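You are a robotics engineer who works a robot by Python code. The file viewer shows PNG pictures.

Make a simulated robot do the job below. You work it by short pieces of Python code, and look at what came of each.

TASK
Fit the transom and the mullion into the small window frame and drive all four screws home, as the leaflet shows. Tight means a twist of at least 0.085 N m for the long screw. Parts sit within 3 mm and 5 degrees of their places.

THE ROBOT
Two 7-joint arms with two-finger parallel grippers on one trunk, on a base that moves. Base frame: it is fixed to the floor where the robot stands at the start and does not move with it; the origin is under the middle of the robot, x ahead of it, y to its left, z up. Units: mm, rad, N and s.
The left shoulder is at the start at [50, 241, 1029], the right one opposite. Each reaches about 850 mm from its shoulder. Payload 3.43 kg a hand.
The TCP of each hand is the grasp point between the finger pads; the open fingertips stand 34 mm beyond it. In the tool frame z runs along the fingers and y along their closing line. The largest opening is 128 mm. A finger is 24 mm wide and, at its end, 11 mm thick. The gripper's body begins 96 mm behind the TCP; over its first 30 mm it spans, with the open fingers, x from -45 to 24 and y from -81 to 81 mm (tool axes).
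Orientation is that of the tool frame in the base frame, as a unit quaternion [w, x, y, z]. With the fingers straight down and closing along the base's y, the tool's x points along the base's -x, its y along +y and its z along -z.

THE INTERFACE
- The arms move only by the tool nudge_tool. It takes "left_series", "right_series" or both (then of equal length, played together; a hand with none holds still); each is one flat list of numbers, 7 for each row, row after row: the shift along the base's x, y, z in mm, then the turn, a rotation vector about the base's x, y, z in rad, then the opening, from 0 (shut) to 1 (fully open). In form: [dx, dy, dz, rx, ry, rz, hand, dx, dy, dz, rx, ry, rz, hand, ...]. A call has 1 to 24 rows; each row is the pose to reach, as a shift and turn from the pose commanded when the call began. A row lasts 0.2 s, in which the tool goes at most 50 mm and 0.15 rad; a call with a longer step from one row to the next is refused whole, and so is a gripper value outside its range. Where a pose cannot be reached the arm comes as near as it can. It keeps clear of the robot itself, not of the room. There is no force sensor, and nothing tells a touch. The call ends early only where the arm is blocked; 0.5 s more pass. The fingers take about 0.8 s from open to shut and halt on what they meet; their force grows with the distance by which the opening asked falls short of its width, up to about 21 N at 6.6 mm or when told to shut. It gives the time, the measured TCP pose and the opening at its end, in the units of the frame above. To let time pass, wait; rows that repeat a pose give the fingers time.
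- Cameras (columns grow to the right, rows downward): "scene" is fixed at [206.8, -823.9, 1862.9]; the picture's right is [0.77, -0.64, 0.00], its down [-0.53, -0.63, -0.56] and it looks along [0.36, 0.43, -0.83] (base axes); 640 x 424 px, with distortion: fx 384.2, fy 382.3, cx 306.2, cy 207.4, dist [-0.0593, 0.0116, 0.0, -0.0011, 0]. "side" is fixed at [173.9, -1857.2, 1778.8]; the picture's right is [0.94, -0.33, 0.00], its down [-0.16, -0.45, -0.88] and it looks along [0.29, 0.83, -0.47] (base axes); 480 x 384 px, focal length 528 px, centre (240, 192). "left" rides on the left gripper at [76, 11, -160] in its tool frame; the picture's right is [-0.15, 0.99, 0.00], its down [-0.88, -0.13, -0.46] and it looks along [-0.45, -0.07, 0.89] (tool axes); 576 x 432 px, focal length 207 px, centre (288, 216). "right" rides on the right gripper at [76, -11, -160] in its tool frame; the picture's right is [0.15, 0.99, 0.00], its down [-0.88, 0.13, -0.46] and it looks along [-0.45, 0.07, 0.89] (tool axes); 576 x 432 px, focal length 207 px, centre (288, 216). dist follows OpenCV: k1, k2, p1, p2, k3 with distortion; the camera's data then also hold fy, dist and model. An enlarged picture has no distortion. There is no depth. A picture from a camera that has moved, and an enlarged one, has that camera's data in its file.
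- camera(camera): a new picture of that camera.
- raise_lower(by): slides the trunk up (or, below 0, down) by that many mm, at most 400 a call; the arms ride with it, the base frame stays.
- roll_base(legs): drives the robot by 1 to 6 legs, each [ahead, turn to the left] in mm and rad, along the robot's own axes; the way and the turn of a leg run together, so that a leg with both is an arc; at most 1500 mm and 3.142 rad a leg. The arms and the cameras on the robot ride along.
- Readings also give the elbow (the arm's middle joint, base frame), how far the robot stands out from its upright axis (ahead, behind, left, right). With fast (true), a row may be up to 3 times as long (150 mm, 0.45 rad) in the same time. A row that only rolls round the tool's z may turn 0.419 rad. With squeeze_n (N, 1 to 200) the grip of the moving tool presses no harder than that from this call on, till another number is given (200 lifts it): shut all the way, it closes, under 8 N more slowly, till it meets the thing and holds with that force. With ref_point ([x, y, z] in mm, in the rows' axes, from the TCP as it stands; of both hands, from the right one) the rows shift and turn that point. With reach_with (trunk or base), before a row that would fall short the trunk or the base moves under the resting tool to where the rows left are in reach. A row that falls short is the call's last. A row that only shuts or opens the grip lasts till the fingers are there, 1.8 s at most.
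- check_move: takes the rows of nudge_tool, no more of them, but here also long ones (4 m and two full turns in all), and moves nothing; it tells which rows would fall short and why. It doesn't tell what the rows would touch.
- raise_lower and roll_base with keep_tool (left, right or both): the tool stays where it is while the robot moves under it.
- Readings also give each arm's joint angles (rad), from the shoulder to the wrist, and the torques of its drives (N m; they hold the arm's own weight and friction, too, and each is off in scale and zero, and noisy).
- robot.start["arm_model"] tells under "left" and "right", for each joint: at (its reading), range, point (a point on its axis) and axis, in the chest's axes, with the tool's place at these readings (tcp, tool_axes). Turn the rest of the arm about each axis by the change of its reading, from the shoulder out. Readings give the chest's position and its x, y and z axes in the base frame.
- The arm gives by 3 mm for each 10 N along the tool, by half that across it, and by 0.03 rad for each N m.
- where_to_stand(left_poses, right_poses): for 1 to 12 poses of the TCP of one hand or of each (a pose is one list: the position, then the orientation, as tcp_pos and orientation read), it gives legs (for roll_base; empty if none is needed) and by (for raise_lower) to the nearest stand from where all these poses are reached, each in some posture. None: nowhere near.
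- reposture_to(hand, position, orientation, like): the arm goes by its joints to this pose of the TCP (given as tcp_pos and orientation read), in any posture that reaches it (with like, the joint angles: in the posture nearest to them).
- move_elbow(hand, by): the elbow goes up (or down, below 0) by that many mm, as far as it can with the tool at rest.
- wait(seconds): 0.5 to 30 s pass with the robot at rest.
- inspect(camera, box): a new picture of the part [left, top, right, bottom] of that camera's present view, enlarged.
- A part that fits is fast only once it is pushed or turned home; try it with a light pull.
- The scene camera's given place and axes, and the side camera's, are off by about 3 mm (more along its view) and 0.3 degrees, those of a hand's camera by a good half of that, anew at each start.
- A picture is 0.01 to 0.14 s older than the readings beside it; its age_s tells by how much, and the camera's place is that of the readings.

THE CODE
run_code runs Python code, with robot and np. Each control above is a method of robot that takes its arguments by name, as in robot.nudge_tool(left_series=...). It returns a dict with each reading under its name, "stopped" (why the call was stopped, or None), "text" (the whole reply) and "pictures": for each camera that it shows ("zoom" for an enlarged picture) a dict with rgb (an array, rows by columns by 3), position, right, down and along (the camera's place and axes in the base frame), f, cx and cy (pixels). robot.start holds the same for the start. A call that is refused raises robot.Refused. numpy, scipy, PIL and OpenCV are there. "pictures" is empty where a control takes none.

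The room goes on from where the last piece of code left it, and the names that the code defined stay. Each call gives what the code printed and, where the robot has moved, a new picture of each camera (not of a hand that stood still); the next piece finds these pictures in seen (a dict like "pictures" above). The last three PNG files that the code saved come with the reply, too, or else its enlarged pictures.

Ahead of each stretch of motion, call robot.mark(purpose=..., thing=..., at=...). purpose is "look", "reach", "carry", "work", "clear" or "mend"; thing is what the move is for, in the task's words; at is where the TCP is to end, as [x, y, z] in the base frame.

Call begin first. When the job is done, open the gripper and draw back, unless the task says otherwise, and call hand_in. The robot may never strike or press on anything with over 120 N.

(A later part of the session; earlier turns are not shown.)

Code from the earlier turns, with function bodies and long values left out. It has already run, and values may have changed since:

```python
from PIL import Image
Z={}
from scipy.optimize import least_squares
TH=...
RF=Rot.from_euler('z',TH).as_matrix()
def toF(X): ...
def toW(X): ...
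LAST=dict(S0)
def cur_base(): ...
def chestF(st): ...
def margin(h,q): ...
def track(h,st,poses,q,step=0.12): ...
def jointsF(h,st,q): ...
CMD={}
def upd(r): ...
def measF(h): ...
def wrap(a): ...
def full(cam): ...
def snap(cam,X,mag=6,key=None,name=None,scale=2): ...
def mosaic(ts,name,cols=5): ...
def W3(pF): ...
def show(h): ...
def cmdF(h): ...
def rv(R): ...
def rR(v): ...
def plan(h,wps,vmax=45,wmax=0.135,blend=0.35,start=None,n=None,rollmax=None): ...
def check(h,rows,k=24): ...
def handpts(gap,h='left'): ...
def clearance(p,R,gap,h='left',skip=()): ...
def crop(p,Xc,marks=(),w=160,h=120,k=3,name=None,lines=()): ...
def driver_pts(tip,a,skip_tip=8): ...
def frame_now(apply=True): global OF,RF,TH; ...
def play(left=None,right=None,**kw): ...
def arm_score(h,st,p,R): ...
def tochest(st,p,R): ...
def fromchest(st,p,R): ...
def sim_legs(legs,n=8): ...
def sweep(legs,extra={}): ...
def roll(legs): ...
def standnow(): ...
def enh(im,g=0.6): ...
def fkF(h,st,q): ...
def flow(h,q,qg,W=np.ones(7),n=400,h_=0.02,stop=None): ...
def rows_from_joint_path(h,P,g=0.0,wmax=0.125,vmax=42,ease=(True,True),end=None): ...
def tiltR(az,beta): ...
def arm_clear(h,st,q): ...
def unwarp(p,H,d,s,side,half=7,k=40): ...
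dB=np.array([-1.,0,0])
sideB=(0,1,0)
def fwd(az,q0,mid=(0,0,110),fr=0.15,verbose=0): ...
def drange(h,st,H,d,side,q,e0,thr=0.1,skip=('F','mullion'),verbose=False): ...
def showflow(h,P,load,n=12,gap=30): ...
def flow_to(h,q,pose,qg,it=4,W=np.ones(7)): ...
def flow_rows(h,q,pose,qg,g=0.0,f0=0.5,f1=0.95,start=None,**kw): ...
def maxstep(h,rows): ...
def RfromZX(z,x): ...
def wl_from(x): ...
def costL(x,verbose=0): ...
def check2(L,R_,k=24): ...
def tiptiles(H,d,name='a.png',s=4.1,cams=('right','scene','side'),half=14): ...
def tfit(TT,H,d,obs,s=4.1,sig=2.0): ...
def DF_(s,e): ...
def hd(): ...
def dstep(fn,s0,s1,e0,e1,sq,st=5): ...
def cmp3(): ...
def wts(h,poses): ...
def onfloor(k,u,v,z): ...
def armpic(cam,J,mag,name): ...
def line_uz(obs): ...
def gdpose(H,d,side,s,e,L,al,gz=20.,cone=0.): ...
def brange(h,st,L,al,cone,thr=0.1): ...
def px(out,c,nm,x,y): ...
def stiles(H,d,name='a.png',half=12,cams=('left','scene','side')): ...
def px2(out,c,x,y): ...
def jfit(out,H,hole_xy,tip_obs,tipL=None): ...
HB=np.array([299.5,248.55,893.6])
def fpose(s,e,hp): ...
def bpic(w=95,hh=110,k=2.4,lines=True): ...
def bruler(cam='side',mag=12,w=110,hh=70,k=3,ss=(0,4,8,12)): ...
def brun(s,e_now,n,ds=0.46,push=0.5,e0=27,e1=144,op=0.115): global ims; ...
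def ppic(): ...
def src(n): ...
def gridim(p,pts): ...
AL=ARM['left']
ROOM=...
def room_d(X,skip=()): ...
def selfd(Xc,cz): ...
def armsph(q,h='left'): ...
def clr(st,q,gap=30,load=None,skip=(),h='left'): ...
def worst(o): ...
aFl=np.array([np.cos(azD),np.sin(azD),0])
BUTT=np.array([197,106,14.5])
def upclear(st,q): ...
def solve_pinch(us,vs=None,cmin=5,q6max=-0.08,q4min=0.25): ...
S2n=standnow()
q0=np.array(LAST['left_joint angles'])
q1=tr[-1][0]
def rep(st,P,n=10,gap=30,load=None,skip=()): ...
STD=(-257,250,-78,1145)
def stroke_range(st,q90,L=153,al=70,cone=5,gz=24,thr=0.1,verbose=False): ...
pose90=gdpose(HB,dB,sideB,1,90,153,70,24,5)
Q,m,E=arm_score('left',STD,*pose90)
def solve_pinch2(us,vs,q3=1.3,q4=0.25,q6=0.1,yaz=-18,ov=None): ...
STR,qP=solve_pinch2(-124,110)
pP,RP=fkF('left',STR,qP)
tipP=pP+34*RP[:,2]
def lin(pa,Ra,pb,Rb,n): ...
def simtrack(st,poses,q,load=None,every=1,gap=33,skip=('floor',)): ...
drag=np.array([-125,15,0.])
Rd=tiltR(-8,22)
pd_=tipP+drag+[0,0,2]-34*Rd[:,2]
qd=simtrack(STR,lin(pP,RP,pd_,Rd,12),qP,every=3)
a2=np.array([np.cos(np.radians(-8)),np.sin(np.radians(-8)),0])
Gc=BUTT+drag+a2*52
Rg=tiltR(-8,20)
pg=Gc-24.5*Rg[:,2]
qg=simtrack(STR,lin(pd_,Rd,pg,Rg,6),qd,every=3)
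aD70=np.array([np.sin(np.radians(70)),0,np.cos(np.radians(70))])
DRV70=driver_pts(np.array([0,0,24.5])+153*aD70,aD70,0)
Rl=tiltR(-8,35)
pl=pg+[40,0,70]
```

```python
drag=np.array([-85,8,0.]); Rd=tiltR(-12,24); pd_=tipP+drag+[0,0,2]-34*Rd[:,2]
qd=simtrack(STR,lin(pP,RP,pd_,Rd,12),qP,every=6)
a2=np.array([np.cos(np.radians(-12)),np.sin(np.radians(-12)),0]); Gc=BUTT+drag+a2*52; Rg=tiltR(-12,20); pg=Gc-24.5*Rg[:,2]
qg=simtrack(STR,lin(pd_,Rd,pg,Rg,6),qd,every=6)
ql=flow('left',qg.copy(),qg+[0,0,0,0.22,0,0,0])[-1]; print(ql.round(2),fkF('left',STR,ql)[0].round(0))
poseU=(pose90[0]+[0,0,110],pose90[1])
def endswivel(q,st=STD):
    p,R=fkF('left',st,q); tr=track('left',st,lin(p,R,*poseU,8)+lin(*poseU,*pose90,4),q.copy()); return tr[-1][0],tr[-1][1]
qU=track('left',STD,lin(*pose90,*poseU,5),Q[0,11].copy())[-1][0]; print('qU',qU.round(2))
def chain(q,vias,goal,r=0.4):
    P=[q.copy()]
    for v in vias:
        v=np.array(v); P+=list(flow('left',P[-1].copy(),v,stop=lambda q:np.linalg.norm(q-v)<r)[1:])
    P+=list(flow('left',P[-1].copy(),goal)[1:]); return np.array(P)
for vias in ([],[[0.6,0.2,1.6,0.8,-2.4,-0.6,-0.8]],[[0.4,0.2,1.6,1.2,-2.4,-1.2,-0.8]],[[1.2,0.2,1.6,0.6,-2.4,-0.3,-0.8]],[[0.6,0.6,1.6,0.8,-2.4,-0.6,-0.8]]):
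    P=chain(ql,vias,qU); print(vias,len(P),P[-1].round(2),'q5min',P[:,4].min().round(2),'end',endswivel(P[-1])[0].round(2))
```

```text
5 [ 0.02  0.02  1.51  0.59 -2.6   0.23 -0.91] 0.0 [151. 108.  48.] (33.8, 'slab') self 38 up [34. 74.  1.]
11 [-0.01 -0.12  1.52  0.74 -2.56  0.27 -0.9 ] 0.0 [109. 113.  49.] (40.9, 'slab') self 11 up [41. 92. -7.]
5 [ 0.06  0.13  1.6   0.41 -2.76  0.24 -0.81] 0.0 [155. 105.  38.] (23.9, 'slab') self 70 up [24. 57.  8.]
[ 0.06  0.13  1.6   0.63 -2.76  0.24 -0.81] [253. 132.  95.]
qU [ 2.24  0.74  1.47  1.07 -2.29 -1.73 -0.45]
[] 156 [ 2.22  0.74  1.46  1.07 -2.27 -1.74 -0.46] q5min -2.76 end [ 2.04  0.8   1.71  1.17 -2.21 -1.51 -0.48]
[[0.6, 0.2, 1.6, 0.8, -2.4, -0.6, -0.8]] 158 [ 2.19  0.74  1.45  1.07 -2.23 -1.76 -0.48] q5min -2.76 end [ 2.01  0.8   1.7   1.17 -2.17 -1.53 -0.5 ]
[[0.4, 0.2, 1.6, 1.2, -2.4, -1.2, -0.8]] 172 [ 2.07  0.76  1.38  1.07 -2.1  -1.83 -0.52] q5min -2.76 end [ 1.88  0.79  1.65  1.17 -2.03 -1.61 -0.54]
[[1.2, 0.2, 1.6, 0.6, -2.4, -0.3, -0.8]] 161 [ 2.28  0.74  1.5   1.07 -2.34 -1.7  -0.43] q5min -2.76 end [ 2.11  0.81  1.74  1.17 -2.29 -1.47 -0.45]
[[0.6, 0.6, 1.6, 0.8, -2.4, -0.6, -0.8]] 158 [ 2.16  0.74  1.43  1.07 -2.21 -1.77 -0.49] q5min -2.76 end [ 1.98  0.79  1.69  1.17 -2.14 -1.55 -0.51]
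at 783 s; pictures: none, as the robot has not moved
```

```python
qH=np.array([0.03,0.09,1.3,0.66,-2.2,0.22,-1.25])
p_,R_=fkF('left',STR,qH); print('hang',p_.round(0),(p_+34*R_[:,2]).round(0),R_[:,2].round(2),R_[:,1].round(2),clr(STR,qH,60),upclear(STR,qH))
def umax(P,h,cz,load=None,zlo=640,zhi=1000):
    c,Rc=chestF((0,0,h,cz)); best=-1e9
    for q in P[::3]:
        X,r,t,R=armsph(q); Hp=np.vstack(handpts(40,'left')+(() if load is None else (load,)))@R.T+t
        Xa=np.vstack([X,Hp])@Rc.T+c; ra=np.r_[r,np.zeros(len(Hp))]; k=(Xa[:,2]+ra>zlo)&(Xa[:,2]-ra<zhi)
        if k.any(): best=max(best,(Xa[k,0]+ra[k]).max())
    return round(best)
Pdown=np.linspace(q1,qH,60); Pup=chain(ql,[],qU); Pup2=chain(ql,[[0.5,0.1,1.7,1.3,-2.5,-1.0,-0.8]],qU)
for h in(20,0,-15,-30,-45,-60,-78,-100,-120): print(h,umax(Pdown,h,1150),umax(Pup,h,1145,DRV70),umax(Pup2,h,1145,DRV70))
T=np.array([AL.fk(q)[0] for q in Pdown]); a=T[-1]-T[0]; a/=np.linalg.norm(a); print(T[0].round(0),T[-1].round(0),np.linalg.norm(np.cross(T-T[0],a),axis=1).max())
```

```text
hang [248.  40. 103.] [267.  33.  76.] [ 0.56 -0.22 -0.8 ] [-0.41 -0.91 -0.04] {'slab': 28.03669270707688, 'apron': 64.23462679145098, 'frame': 53.650832136305965, 'block': 626.2497505648699, 'leg1': 425.99661076672794, 'leg2': 868.8071607033945, 'leaf': 632.3572966159389, 'floor': 67.14924521106002, 'self': 57.75880225476543} (np.float64(27.94553128993587), np.float64(63.8117912095358), np.float64(5.387533333110314))
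20 221 205 218
0 440 444 397
-15 597 609 560
-30 749 769 689
-45 869 897 773
-60 934 966 832
-78 934 982 892
-100 824 888 852
-120 641 712 717
[ 162.  601. -138.] [ 194.  591. -727.] 282.7906154674731
at 783 s; pictures: none, as the robot has not moved
```

```python
p0,R0=cmdF('left')
Rr=RfromZX([-0.42,0.2,-0.88],[-0.9,0,0.4])
rows=[(p0,R0,0.115)]+plan('left',[(p0+[14,0,3],R0,0.15),(p0+[45,0,35],rR(0.3*rv(Rr@R0.T))@R0,0.3),(p0+[105,10,90],Rr,0.45)],vmax=30,start=(p0,R0,0.115))
tr=track('left',S2n,[(p,R) for p,R,g in rows],q0.copy())
for (p,R,g),(q,e) in zip(rows,tr): print(p.round(0),q.round(2),round(e,4),clearance(p,R,g*128,'left'))
check('left',rows)
```

```text
[328. 241. 913.] [ 1.86  0.57  1.91  1.41 -2.45 -1.59 -0.3 ] 0.0 ((-0.2, 'T'), (25.3, 'T'))
[334. 241. 914.] [ 1.86  0.58  1.91  1.38 -2.45 -1.6  -0.29] 0.0 ((6.2, 'T'), (31.7, 'T'))
[350. 241. 924.] [ 1.87  0.61  1.88  1.31 -2.46 -1.64 -0.29] 0.0 ((22.2, 'T'), (49.4, 'T'))
[371. 241. 945.] [ 1.92  0.64  1.83  1.24 -2.47 -1.67 -0.3 ] 0.0 ((43.5, 'T'), (75.8, 'T'))
[392. 244. 966.] [ 1.97  0.67  1.78  1.16 -2.47 -1.7  -0.33] 0.0 ((69.7, 'T'), (103.9, 'T'))
[414. 248. 986.] [ 2.02  0.71  1.73  1.07 -2.47 -1.73 -0.35] 0.0 ((97.2, 'T'), (131.8, 'T'))
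[428. 250. 999.] [ 2.06  0.74  1.7   1.01 -2.47 -1.75 -0.36] 0.0 ((115.8, 'T'), (150.4, 'T'))
[ 433.  251. 1003.] [ 2.07  0.75  1.69  0.98 -2.47 -1.76 -0.36] 0.0 ((122.0, 'T'), (156.6, 'T'))
check left every row is in reach
at 783 s; pictures: scene, side
```

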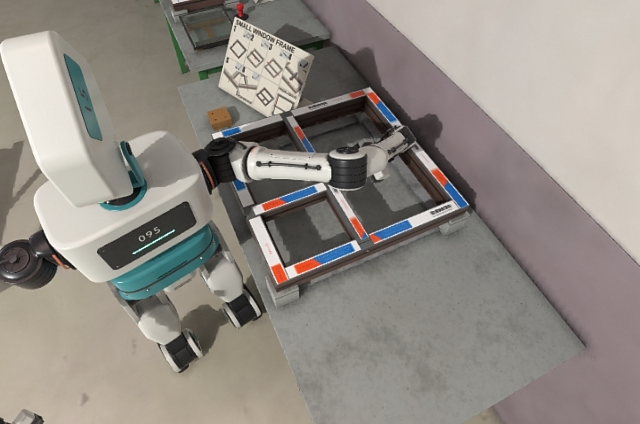

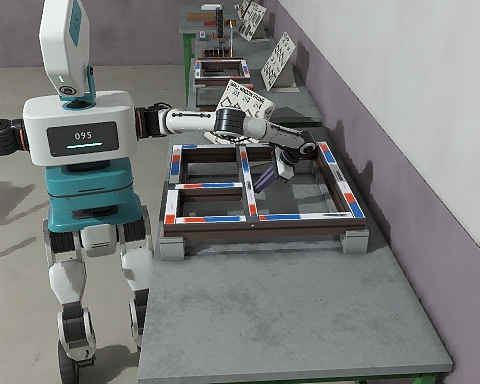

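```python
robot.mark(purpose="clear",thing="back screw",at=W3(rows[-1][0]))
r=play(left=rows); show('left')
p=snap('left',toW(HB-dB*4.0),6,'backX')
a=unwarp(p,HB,dB,4.0,None,half=10,k=25); b=enh(crop(p,HB-dB*3,w=50,h=50,k=5)[0])
mosaic([a,b],'a.png',2)
legs=[[-443.0,np.radians(77)]]; sweep(legs)
```

```text
left t=786.4 pos [ 434.2  251.7 1001. ] gap 61.1 q [ 2.04  0.75  1.68  0.99 -2.44 -1.76 -0.38] elbow [ 240.  121. 1246.] | meas-cmd [ 1.3  0.9 -2.1] [ 0.003 -0.006 -0.004] tq [7.58, -6.74, -4.49, -2.7, -0.17, -0.53, 0.06] chest [219.6, -147.3, 1151.4]
end [-585.1  509.6   -0.  1151.4] {'left': (56.1, 'L'), 'left arm': (177.9, 'leaf'), 'right': (163.7, 'table'), 'right arm': (452.7, 'F'), 'body_u': -77}
at 786 s; pictures: scene, left, side, a.png
```

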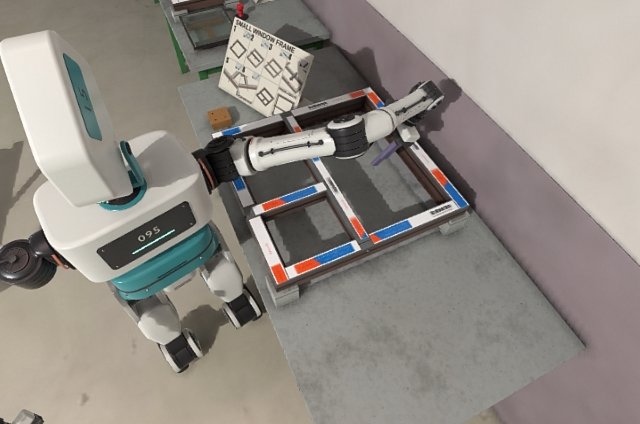

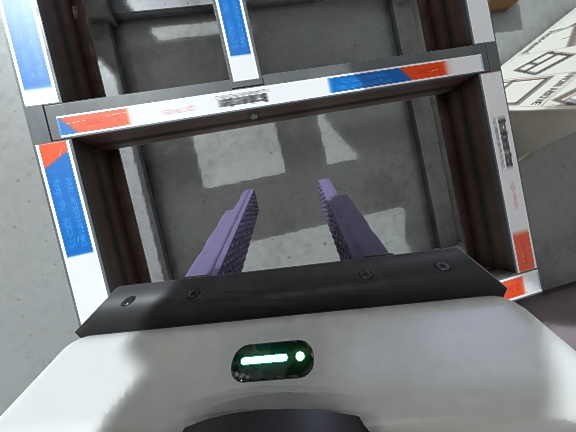

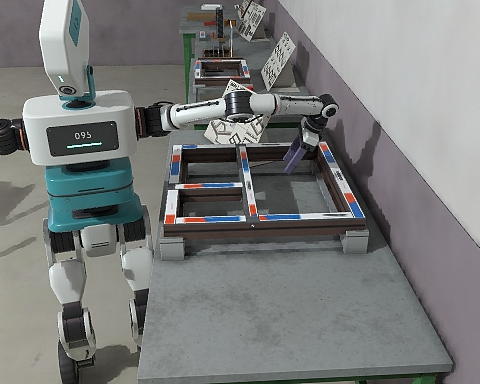

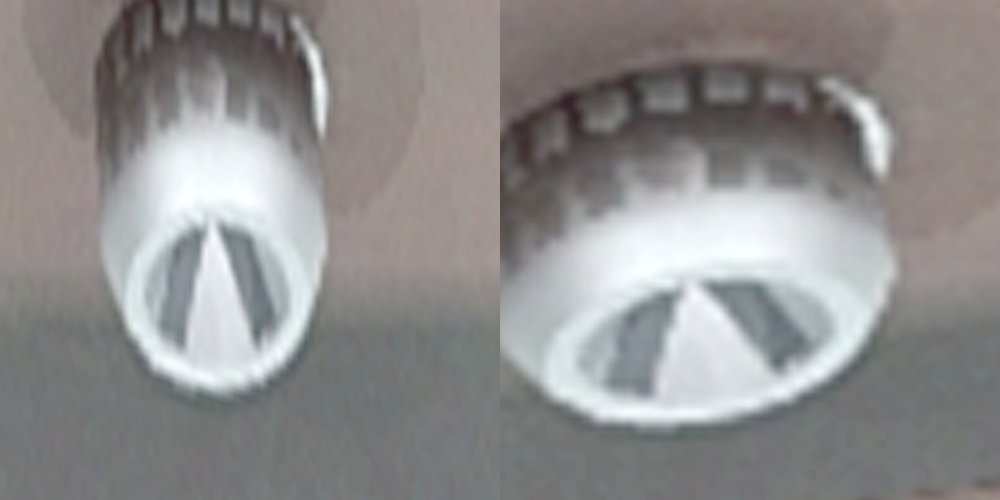

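```python
robot.mark(purpose="mend",thing="screwdriver",at=W3(pP))
r=roll(legs); show('left'); show('right')
```

```text
stand [-585.7  511.4   -0.5 1152.1] ['cut short: leg 1']
left t=790.4 pos [-420.8 1187.9 1002.8] gap 57.8 q [ 2.07  0.75  1.69  0.99 -2.47 -1.75 -0.37] elbow [-345.  976. 1252.] | meas-cmd [-0.5 -0.  -0.3] [ 0.003 -0.004 -0.003] tq [7.12, -6.99, -4.32, -2.91, -0.2, -0.42, 0.09] chest [-22.4, 186.8, 1152.1]
right t=790.4 pos [-247.1   70.8  822.5] gap 38.8 q [ 1.28  1.94 -1.96  2.04 -0.83  0.3  -1.22] elbow [-631.  -25. 1174.] | meas-cmd [2.4 3.4 0.7] [-0.002 -0.003 -0.008] tq [2.61, 2.59, 5.29, 0.68, 0.35, -0.37, -0.08] chest [-22.4, 186.8, 1152.1]
at 790 s; pictures: scene, right, left, side
```

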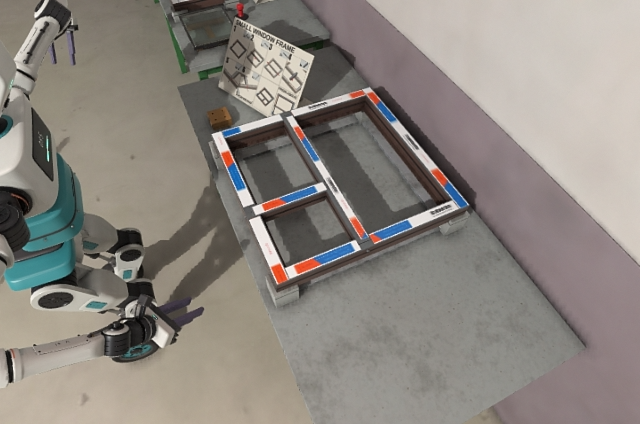

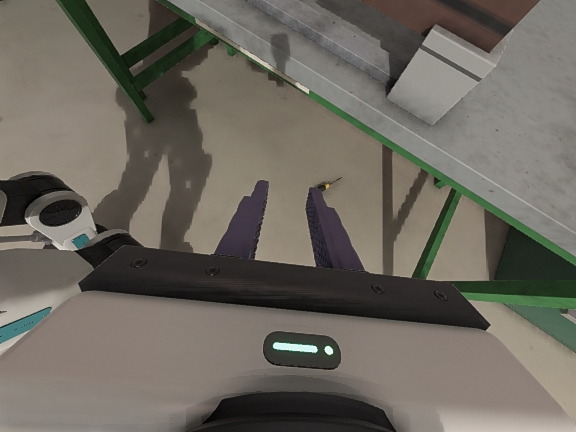

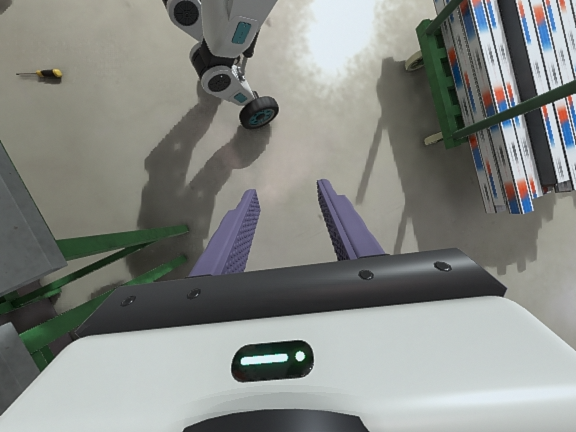

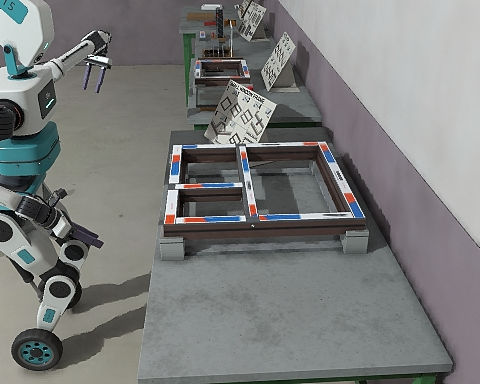

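```python
print(r['text'][:900])
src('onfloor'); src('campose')
pl_=snap('left',toW(BUTT+aFl*100),6,'fL'); pr_=snap('right',toW(BUTT+aFl*100),6,'fR')
ims=[]
for p in(pl_,pr_):
    im,M=crop(p,BUTT+aFl*100,marks=[(BUTT,(255,0,255)),(np.array([387,29,3.]),(0,255,0))],w=380,h=230,k=1.25); ims.append(im)
mosaic(ims,'a.png',1)
```

```text
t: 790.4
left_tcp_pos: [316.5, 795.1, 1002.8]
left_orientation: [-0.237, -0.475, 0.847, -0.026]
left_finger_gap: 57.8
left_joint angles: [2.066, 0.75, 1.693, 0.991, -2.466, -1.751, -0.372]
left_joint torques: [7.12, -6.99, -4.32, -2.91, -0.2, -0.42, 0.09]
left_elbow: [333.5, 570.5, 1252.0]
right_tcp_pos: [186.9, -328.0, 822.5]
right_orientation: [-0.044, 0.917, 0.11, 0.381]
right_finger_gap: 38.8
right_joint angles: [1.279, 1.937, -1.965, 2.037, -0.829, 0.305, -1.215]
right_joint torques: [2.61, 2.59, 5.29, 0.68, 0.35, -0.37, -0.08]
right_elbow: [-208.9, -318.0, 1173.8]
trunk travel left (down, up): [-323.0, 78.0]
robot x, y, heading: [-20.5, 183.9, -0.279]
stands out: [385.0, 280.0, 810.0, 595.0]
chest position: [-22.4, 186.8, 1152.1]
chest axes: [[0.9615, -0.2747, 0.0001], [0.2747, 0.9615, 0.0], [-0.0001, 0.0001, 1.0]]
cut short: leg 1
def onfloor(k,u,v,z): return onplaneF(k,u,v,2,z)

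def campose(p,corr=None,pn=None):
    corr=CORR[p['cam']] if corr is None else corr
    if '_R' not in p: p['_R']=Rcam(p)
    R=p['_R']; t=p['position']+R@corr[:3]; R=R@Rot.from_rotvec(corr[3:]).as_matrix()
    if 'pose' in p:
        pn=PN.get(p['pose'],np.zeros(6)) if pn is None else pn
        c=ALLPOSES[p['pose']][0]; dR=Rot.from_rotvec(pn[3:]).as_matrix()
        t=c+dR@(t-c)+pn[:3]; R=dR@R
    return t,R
at 790 s; pictures: a.png
```

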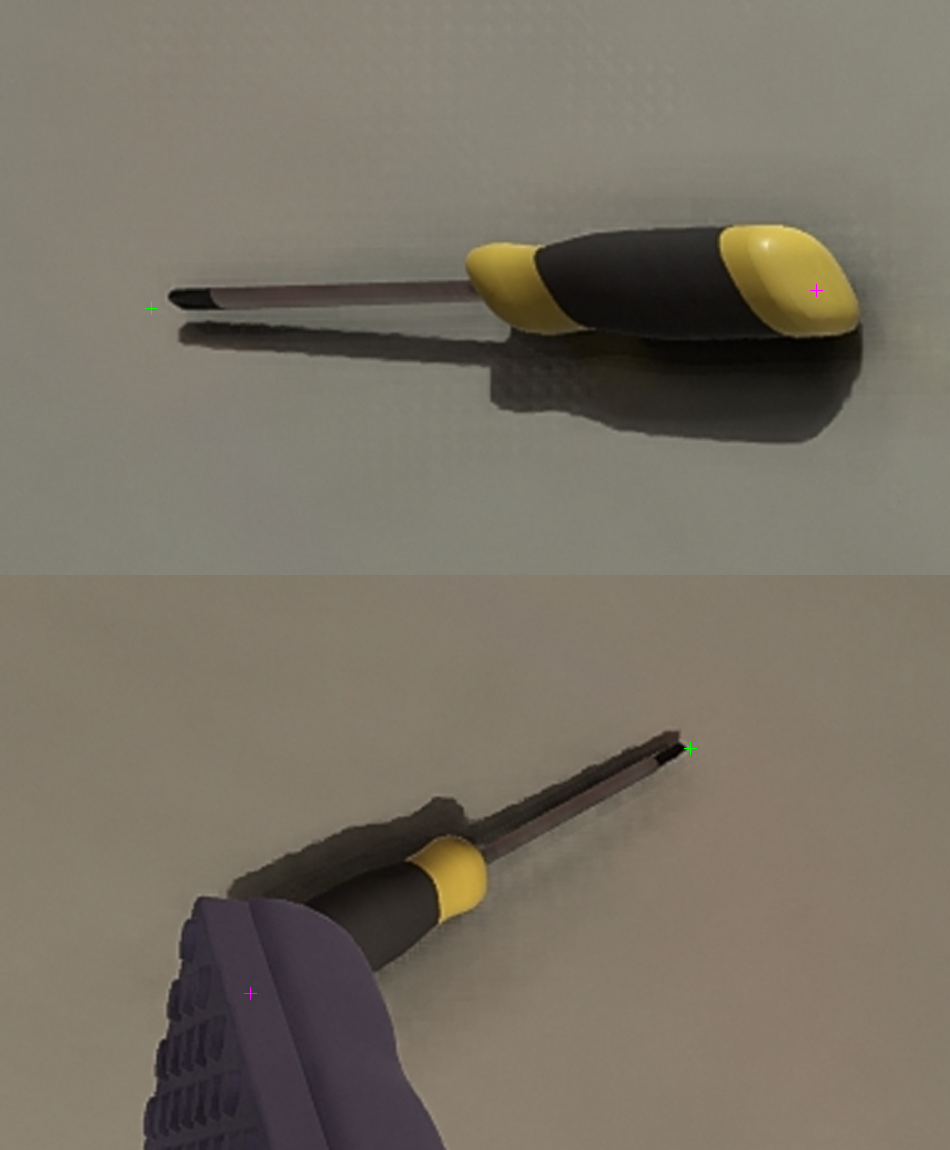

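```python
try: frame_now(apply=False)
except Exception as e: print('fn',e)
STG=standnow(); q1=np.array(LAST['left_joint angles'])
qH=np.array([0.03,0.09,1.35,0.66,-2.25,0.2,-1.2])
for vias in ([],[[1.2,0.3,1.5,0.55,-2.2,-0.4,-0.8]],[[1.5,0.3,1.5,0.5,-2.2,-0.3,-0.8]],[[1.3,0.1,1.5,0.45,-2.2,-0.2,-0.8]],[[1.6,0.2,1.3,0.45,-2.3,-0.3,-0.8]]):
    P=chain(q1,vias,qH); print(vias,len(P),P[-1].round(2),'q5min',P[:,4].min().round(2),umax(P,STG[2],1150)+round(STG[0]))
```

```text
obj [319.84 307.99   0.  ] [ 0.  0. -0.] sd [0.03 0.03 0.01] [0. 0. 0.] [('scene', 215, 0.2), ('scene', 300, 0.42), ('scene', 195, 0.22), ('scene', 243, 0.26), ('scene', 295, 0.48), ('scene', 249, 0.23), ('scene', 166, 0.25), ('side', 147, 0.29), ('side', 230, 0.26), ('side', 234, 0.18)]
[] 173 [-0.05  0.13  1.08  0.66 -2.52  0.14 -0.64] q5min -2.91 -136
[[1.2, 0.3, 1.5, 0.55, -2.2, -0.4, -0.8]] 175 [-0.04  0.12  1.13  0.66 -2.43  0.15 -0.78] q5min -2.72 41
[[1.5, 0.3, 1.5, 0.5, -2.2, -0.3, -0.8]] 179 [-0.03  0.12  1.15  0.66 -2.39  0.15 -0.85] q5min -2.65 70
[[1.3, 0.1, 1.5, 0.45, -2.2, -0.2, -0.8]] 180 [-0.04  0.12  1.15  0.66 -2.39  0.15 -0.84] q5min -2.63 222
[[1.6, 0.2, 1.3, 0.45, -2.3, -0.3, -0.8]] 183 [-0.04  0.12  1.14  0.66 -2.4   0.15 -0.83] q5min -2.69 142
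at 790 s; pictures: 1778_zoom.png, 1779_zoom.png, 1780_zoom.png
```

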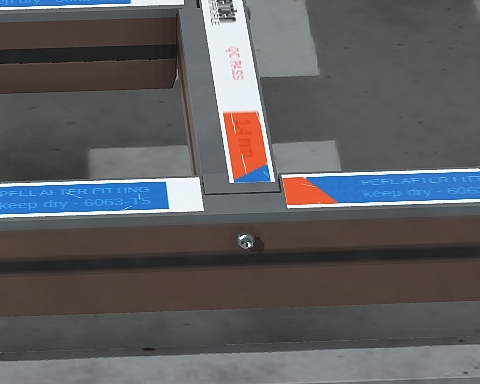

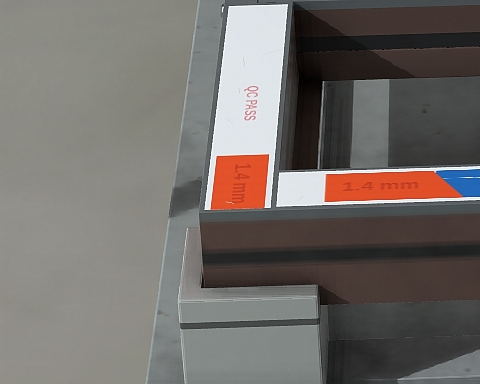

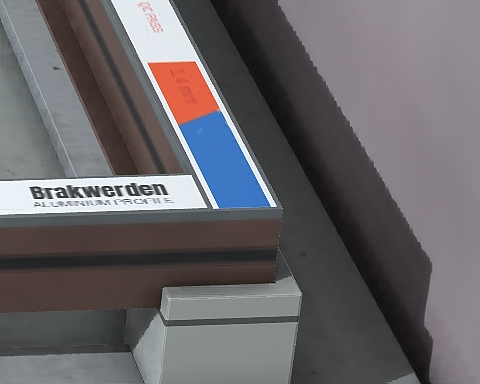

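```python
rng=np.random.default_rng(0); out=[]
for k in range(60):
    via=np.array([rng.uniform(0.6,1.6),rng.uniform(0.4,1.0),rng.uniform(1.2,1.9),rng.uniform(0.45,0.9),rng.uniform(-2.4,-1.6),rng.uniform(-1.0,-0.2),rng.uniform(-1.4,-0.5)])
    P=chain(q1,[via],qH,0.5); um=umax(P,STG[2],1150)+round(STG[0]); T=np.array([AL.fk(q)[0] for q in P[::4]]); Lp=np.linalg.norm(np.diff(T,axis=0),axis=1).sum()
    cst=max(0,um+130)/20+max(0,-2.7-P[:,4].min())*20+abs(P[-1,2]-1.3)*3+Lp/400
    out.append((cst,via,P,um,Lp))
out.sort(key=lambda x:x[0])
for cst,via,P,um,Lp in out[:6]: print(round(cst,2),via.round(2),P[-1].round(2),P[:,4].min().round(2),um,round(Lp),len(P))
Pd=out[0][2]; rep(STG,Pd,12,60)
```

```text
2.42 [ 1.14  0.67  1.85  0.47 -1.81 -0.51 -1.37] [-0.    0.1   1.26  0.66 -2.28  0.18 -1.08] -2.59 -155 918 195
2.49 [ 1.2   0.79  1.84  0.48 -1.73 -0.69 -1.11] [-0.02  0.11  1.2   0.66 -2.32  0.16 -0.98] -2.63 -201 881 195
2.54 [ 1.18  0.58  1.67  0.54 -1.65 -0.71 -1.31] [-0.01  0.11  1.22  0.66 -2.31  0.16 -1.  ] -2.63 -134 917 190
2.76 [ 1.15  0.76  1.79  0.52 -2.07 -0.27 -1.36] [-0.01  0.1   1.24  0.66 -2.29  0.17 -1.05] -2.64 -157 1033 190
2.88 [ 1.1   0.85  1.84  0.66 -1.71 -0.44 -1.14] [-0.03  0.11  1.18  0.66 -2.34  0.16 -0.93] -2.61 -218 1011 191
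2.95 [ 1.41  0.8   1.87  0.87 -1.8  -0.31 -1.18] [-0.01  0.1   1.24  0.66 -2.29  0.17 -1.04] -2.48 -172 1103 191
0 [ 2.07  0.75  1.69  0.99 -2.47 -1.75 -0.37] [-421. 1189. 1002.] z [-0.3 -0.4 -0.9] (399.8, 'slab') self 185 marg 0.26
18 [ 1.96  0.74  1.79  0.89 -2.45 -1.47 -0.52] [-386. 1258.  967.] z [-0.3 -0.1 -0.9] (375.1, 'slab') self 185 marg 0.41
35 [ 1.85  0.74  1.88  0.79 -2.44 -1.22 -0.67] [-342. 1315.  940.] z [-0.3  0.2 -0.9] (344.0, 'slab') self 186 marg 0.42
53 [ 1.71  0.74  1.98  0.7  -2.44 -0.96 -0.83] [-288. 1361.  911.] z [-0.2  0.4 -0.9] (305.0, 'slab') self 187 marg 0.43
71 [ 1.55  0.74  2.08  0.6  -2.43 -0.72 -0.99] [-238. 1388.  877.] z [-0.1  0.6 -0.8] (268.0, 'slab') self 187 marg 0.43
88 [ 1.37  0.74  2.18  0.51 -2.43 -0.52 -1.13] [-204. 1397.  832.] z [ 0.   0.7 -0.7] (233.2, 'slab') self 186 marg 0.39
106 [ 1.11  0.66  2.15  0.49 -2.48 -0.35 -1.16] [-213. 1386.  763.] z [ 0.   0.8 -0.6] (189.6, 'slab') self 173 marg 0.38
123 [ 0.88  0.53  2.03  0.53 -2.55 -0.21 -1.11] [-231. 1361.  699.] z [ 0.1  0.8 -0.5] (169.2, 'slab') self 152 marg 0.31
141 [ 0.63  0.4   1.86  0.57 -2.59 -0.08 -1.05] [-258. 1315.  621.] z [ 0.1  0.8 -0.5] (189.8, 'slab') self 126 marg 0.27
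159 [ 0.39  0.28  1.66  0.61 -2.57  0.03 -1.01] [-300. 1251.  540.] z [ 0.2  0.8 -0.6] (247.4, 'slab') self 102 marg 0.29
176 [ 0.18  0.18  1.46  0.64 -2.47  0.12 -1.01] [-352. 1179.  472.] z [ 0.3  0.6 -0.7] (295.1, 'leg2') self 82 marg 0.4
194 [-0.    0.1   1.26  0.66 -2.28  0.18 -1.08] [-406. 1110.  425.] z [ 0.3  0.5 -0.8] (343.1, 'leg2') self 60 marg 0.5
at 790 s; pictures: none, as the robot has not moved
```

```python
pf=full('left'); Z['lf']=pf
print(pf.get('scale'))
s_=pf.get('scale',1)
for nm,(x,y,z) in {'cartwheel':(428,145,0),'cartwheel2':(408,70,0),'benchleg':(187,230,0),'nextleg':(186,259,0),'nextbench':(12,325,780),'ourcorner':(65,262,780)}.items():
    print(nm,onfloor('lf',(x+0.5)*s_-0.5,(y+0.5)*s_-0.5,z).round(0))
rows=rows_from_joint_path('left',Pd,0.47,wmax=0.125,vmax=42); print(len(rows),maxstep('left',rows) if 'maxstep' in globals() else '')
check('left',rows)
```

```text
1
cartwheel [-1501.  1238.     0.]
cartwheel2 [-1579.   772.     0.]
benchleg [   4. 1075.    0.]
nextleg [  77. 1213.    0.]
nextbench [  52. 1165.  780.]
ourcorner [ -64. 1108.  780.]
33 (np.float64(42.0), np.float64(0.125))
check left every row is in reach
at 790 s; pictures: scene, side
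```

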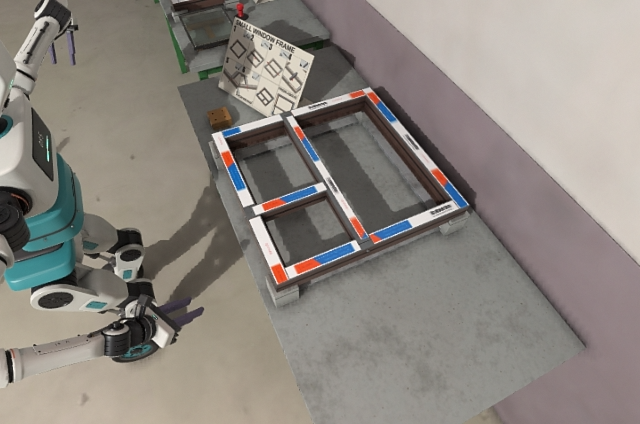

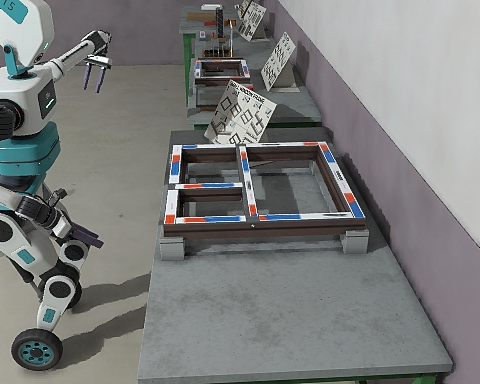

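```python
r=play(left=rows); show('left'); print(Pd[-1].round(2)); print(LAST['trunk travel left (down, up)'])
q=np.array(LAST['left_joint angles']); print(fkF('left',standnow(),q)[0].round(1),measF('left')[0].round(1))
```

```text
left t=798.0 pos [-405.1 1109.1  424. ] gap 60.1 q [ 0.11  0.08  1.57  0.67 -2.35  0.25 -1.34] elbow [-493.  798.  848.] | meas-cmd [-0.   0.4 -1.8] [-0.001  0.007 -0.002] tq [2.59, 5.92, -0.27, 4.07, 0.38, -0.21, 0.14] chest [-21.3, 185.8, 1152.1]
[-0.    0.1   1.26  0.66 -2.28  0.18 -1.08]
[-323.0, 78.0]
[-404.9 1108.6  424.4] [-405.1 1109.1  424. ]
at 798 s; pictures: scene, left, side
```

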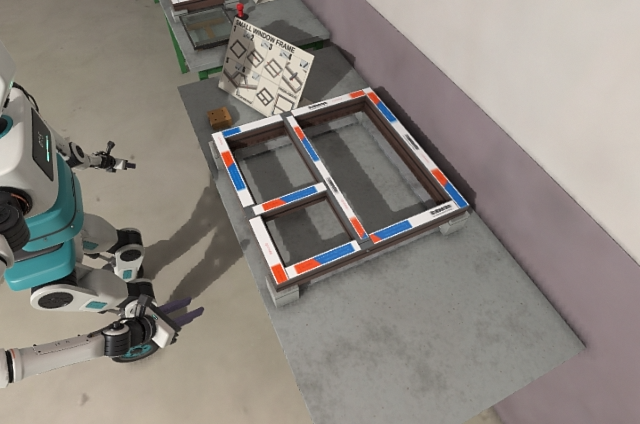

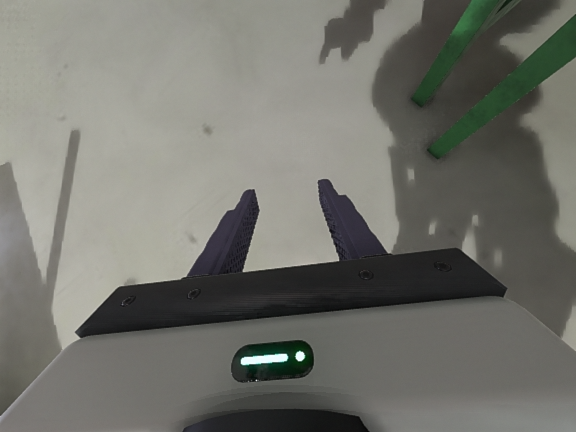

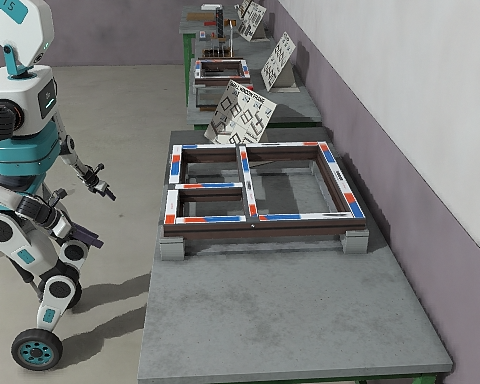

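```python
def lift(by):
    st=standnow(); H={h:tochest(st,*cmdF(h)) for h in('left','right')}
    r=upd(robot.raise_lower(by=float(by))); st2=standnow()
    for h in H:
        p,R=fromchest((*st[:3],st2[3]),*H[h]); CMD[h]=(toW(p),RF@R)
    print(np.round(st2,1),LAST['trunk travel left (down, up)'],LAST['stands out'],[l for l in r['text'].split('\n') if any(w in l for w in('bump','short','blocked','stopped','backed'))]); return r
r=lift(-323); show('left'); show('right')
```

```text
[-585.3  510.9   -0.5  830.3] [0.0, 401.0] [385.0, 280.0, 648.0, 595.0] []
left t=802.4 pos [-404.8 1109.3  102.8] gap 60.1 q [ 0.1   0.09  1.55  0.66 -2.33  0.24 -1.33] elbow [-499.  799.  523.] | meas-cmd [ 0.2  0.6 -1.2] [-0.001  0.007 -0.001] tq [1.59, 6.26, -0.73, 4.44, 0.41, -0.37, 0.07] chest [-22.1, 186.2, 830.3]
right t=802.4 pos [-246.    70.1  501.3] gap 38.8 q [ 1.29  1.94 -1.97  2.04 -0.83  0.3  -1.22] elbow [-633.  -25.  848.] | meas-cmd [3.4 2.7 1.3] [-0.001 -0.005 -0.008] tq [2.57, 2.26, 5.17, 0.55, 0.36, -0.29, -0.07] chest [-22.1, 186.2, 830.3]
at 802 s; pictures: scene, right, left, side
```

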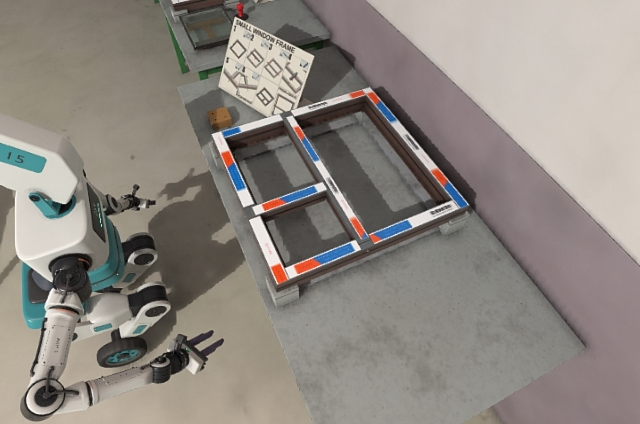

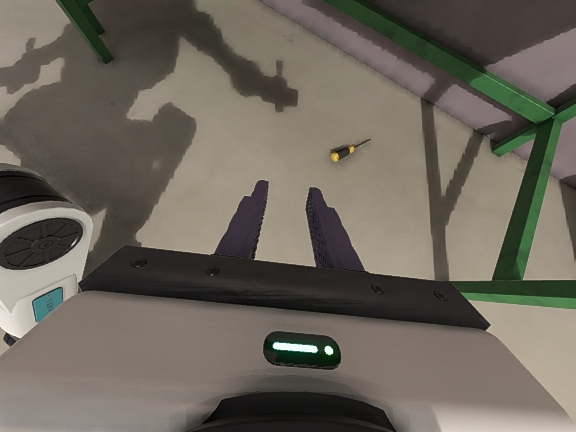

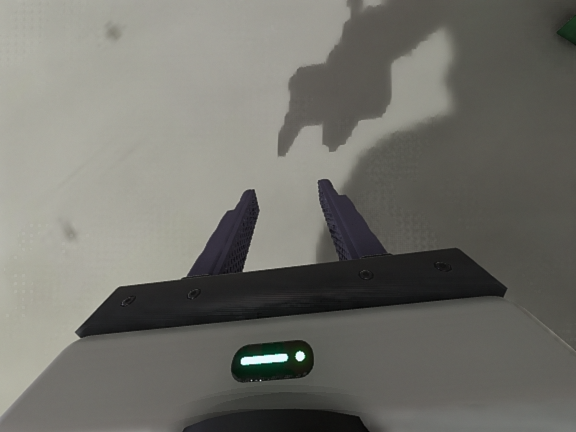

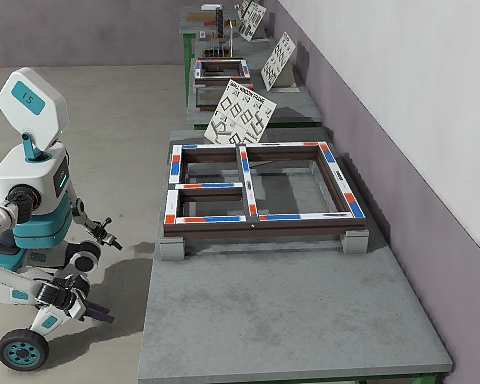

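```python
STG=standnow(); qh=np.array(LAST['left_joint angles'])
for q4 in(0.35,0.25,0.18,0.13):
    qq=np.array([0.03,0.24-(q4-0.25)*0.62,1.4,q4,-2.2,0.1,-1.28]); P=np.linspace(qh,qq,20)
    rows=rows_from_joint_path('left',P,0.47,wmax=0.05,vmax=15); print(q4,rows[-1][0].round(0),len(rows)); check('left',rows)
pr_=snap('right',toW(BUTT+aFl*100),6,'fR2')
im,M=crop(pr_,BUTT+aFl*100,marks=[(BUTT,(255,0,255)),(np.array([387,29,3.]),(0,255,0))],w=380,h=280,k=1.25); Image.fromarray(im).save('a.png'); MR2=M
```

```text
0.35 [-460. 1059.   52.] 8
check left every row is in reach
0.25 [-468. 1060.   48.] 8
check left every row is in reach
0.18 [-475. 1061.   47.] 8
check left every row is in reach
0.13 [-479. 1061.   46.] 9
check left every row is in reach
at 802 s; pictures: scene, side, a.png
```

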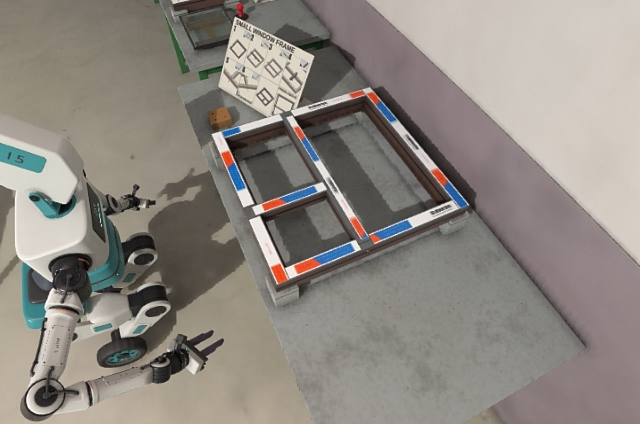

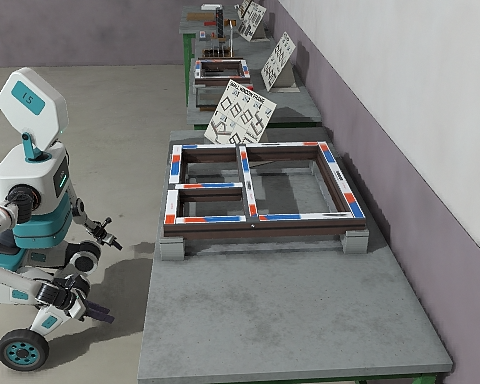

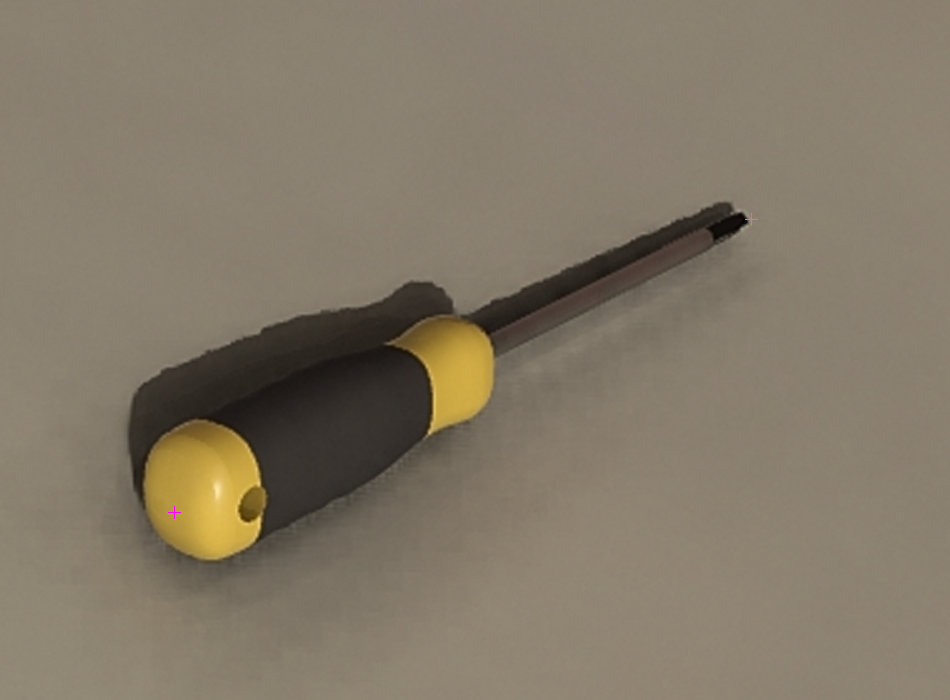

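```python
ims=[]
for cam in('scene','side'):
    p=snap(cam,toW([-39,110,780]),6,'e_'+cam)
    L=[(np.array([[-39,v,780.] for v in(60,80)]),(255,0,255)),(np.array([[-39,v,780.] for v in(140,160)]),(255,0,255)),(np.array([[-39,v,750.] for v in(100,120)]),(0,255,0)),(np.array([[-44,v,780.] for v in(100,120)]),(0,200,255))]
    im,M=crop(p,np.array([-39,110,780.]),w=120,h=120,k=2,lines=L); ims.append(im)
mosaic(ims,'a.png',2)
def legs_arc_straight(u,v,hdeg):
    x,y,h=cur_base(); t=toW([u,v,0])[:2]; H=TH+np.radians(hdeg); dl=wrap(H-h)
    b=np.array([np.cos(h+dl/2),np.sin(h+dl/2)])*np.sin(dl/2)/(dl/2); a=np.array([np.cos(H),np.sin(H)])
    L=np.linalg.solve(np.stack([b,a],1),t-[x,y]); return [[float(L[0]),float(dl)],[float(L[1]),0.0]]
legs=legs_arc_straight(-370.2,110,-78.3); print(legs); print(cur_base(),toF([*cur_base()[:2],0]),standnow())
def sweep2(legs,load=None,gap=60):
    q=np.array(LAST['left_joint angles']); qr=np.array(LAST['right_joint angles']); W={}
    for s in sim_legs(legs,12):
        for h,qq in(('left',q),('right',qr)):
            for k,d in clr(s,qq,gap,load if h=='left' else None,h=h).items(): W[h[0]+' '+k]=min(W.get(h[0]+' '+k,1e9),round(d))
    print('end',np.round(s,1),{k:v for k,v in W.items() if v<200})
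sweep2(legs)
```

```text
[[220.12555401297152, -1.3567905039465797], [275.50760286774914, 0.0]]
(-20.7, 184.0, -0.279) [-583.348  509.115    0.   ] (np.float64(-585.2828388300142), np.float64(510.86366809495394), np.float64(-0.5081247160555834), 830.3)
end [-371.7  111.9  -78.2  830.3] {'l slab': 28, 'l apron': 65, 'l frame': 54, 'l leg2': 73, 'l floor': 65, 'l self': 58}
at 802 s; pictures: a.png
```

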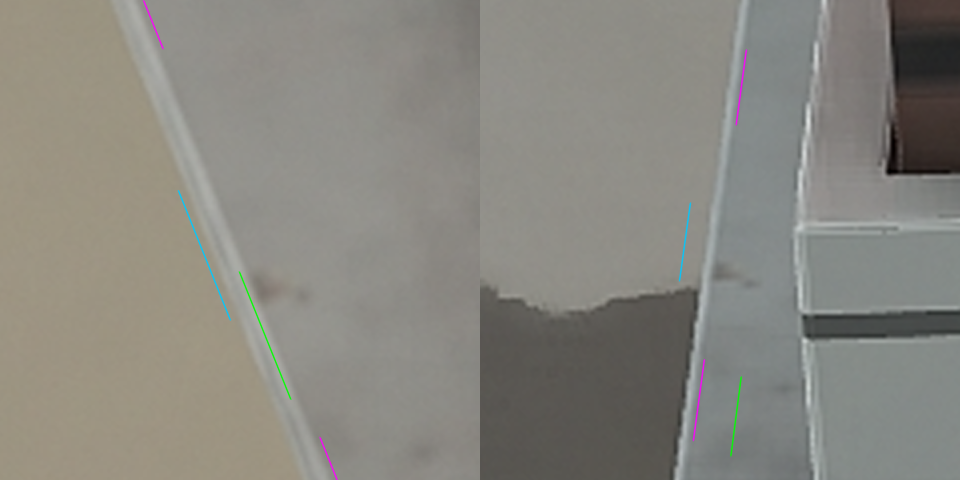

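```python
ROOM['slab']=([-42,-490,750],[740,1108,780])
def upclear(st,q):
    c,Rc=chestF(st); t,R,P,_=AL.fk(q,True); S=Rc@P[1]+c; a=Rc@(P[2]-P[1]); a/=np.linalg.norm(a); out=[]
    for z in np.linspace(750,780,13):
        for dv in(-30,-15,0,15,30):
            d=np.array([-42,S[1]+dv,z])-S; s=d@a; out.append(np.linalg.norm(d-s*a)-(49 if s<95 else 45))
    d=np.array([-2,S[1],697])-S; s=d@a
    return min(out),np.linalg.norm(d-s*a)-45,np.degrees(np.arctan2(a[0],-a[2]))
r=roll(legs); show('left')
STR=standnow(); q=np.array(LAST['left_joint angles']); print(jointsF('left',STR,q).round(0),np.round(upclear(STR,q),1))
```

```text
stand [-370.2  112.9  -78.1  828.5] []
left t=807.8 pos [252.9  64.5 102.1] gap 60.1 q [ 0.12  0.08  1.58  0.67 -2.34  0.26 -1.36] elbow [-72.  86. 523.] | meas-cmd [ 0.5 -1.2 -1.9] [ 0.004 -0.001 -0.   ] tq [1.74, 5.04, -0.7, 4.74, 0.41, -0.2, 0.07] chest [79.4, -254.6, 828.5]
[[-187.  101.  828.]
 [-124.  114.  828.]
 [-115.  105.  736.]
 [ -73.   89.  523.]
 [ -21.   90.  440.]
 [ 118.  103.  292.]
 [ 150.   95.  247.]] [24.8 63.8  5.8]
at 808 s; pictures: scene, right, left, side
```

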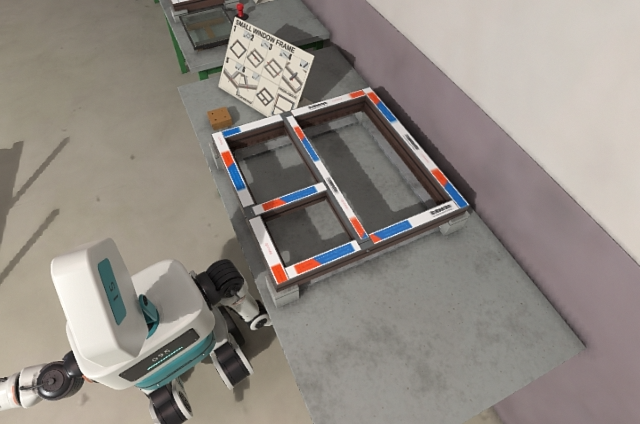

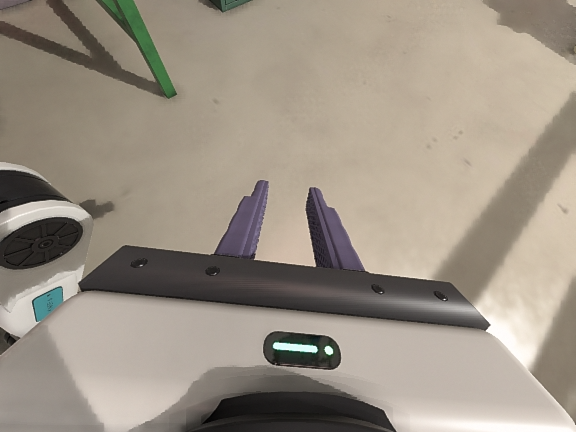

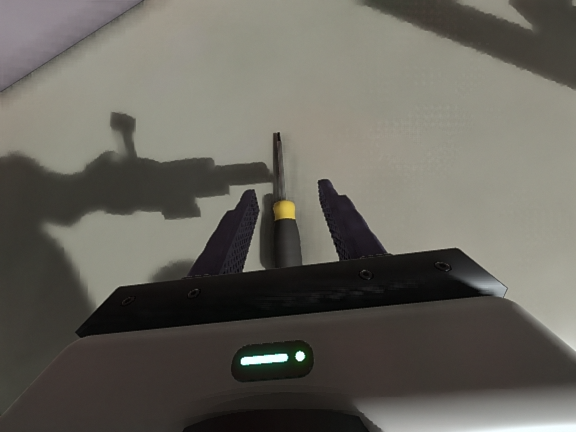

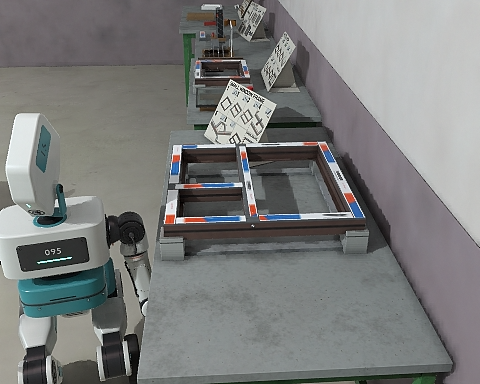

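```python
def armlines(st,q):
    P=jointsF('left',st,q); S=P[1]; a=P[2]-S; a/=np.linalg.norm(a); n=np.array([1.,0,0]); n-=a*(n@a); n/=np.linalg.norm(n); b=np.cross(a,n); L=[]
    for s,r_ in((0,49),(45,49),(92,49),(120,45),(160,45)):
        L.append((np.array([S+a*s+r_*(n*np.cos(t)+b*np.sin(t)) for t in np.linspace(-0.5,0.5,9)]),(0,255,0)))
    L.append((np.array([[-42,v,750.] for v in(40,190)]),(255,0,255))); return L
def gappics(name='b.png'):
    st=standnow(); q=np.array(LAST['left_joint angles']); ims=[]
    for cam in('scene','side'):
        p=snap(cam,toW([-70,113,770]),6,'g_'+cam); im,M=crop(p,np.array([-70,113,770.]),w=300,h=360,k=1,lines=armlines(st,q)); ims.append(enh(im,0.8))
    mosaic(ims,name,2)
gappics()
p=snap('left',toW([310,60,12.]),3,'dL1'); im,M=crop(p,np.array([310,60,12.]),marks=[(np.array([387,29,3.]),(0,255,0)),(BUTT+aFl*101,(255,0,255))],w=300,h=430,k=1); Image.fromarray(enh(im,0.7)).save('a.png'); ML1=M
```

```text
at 808 s; pictures: b.png, a.png
```

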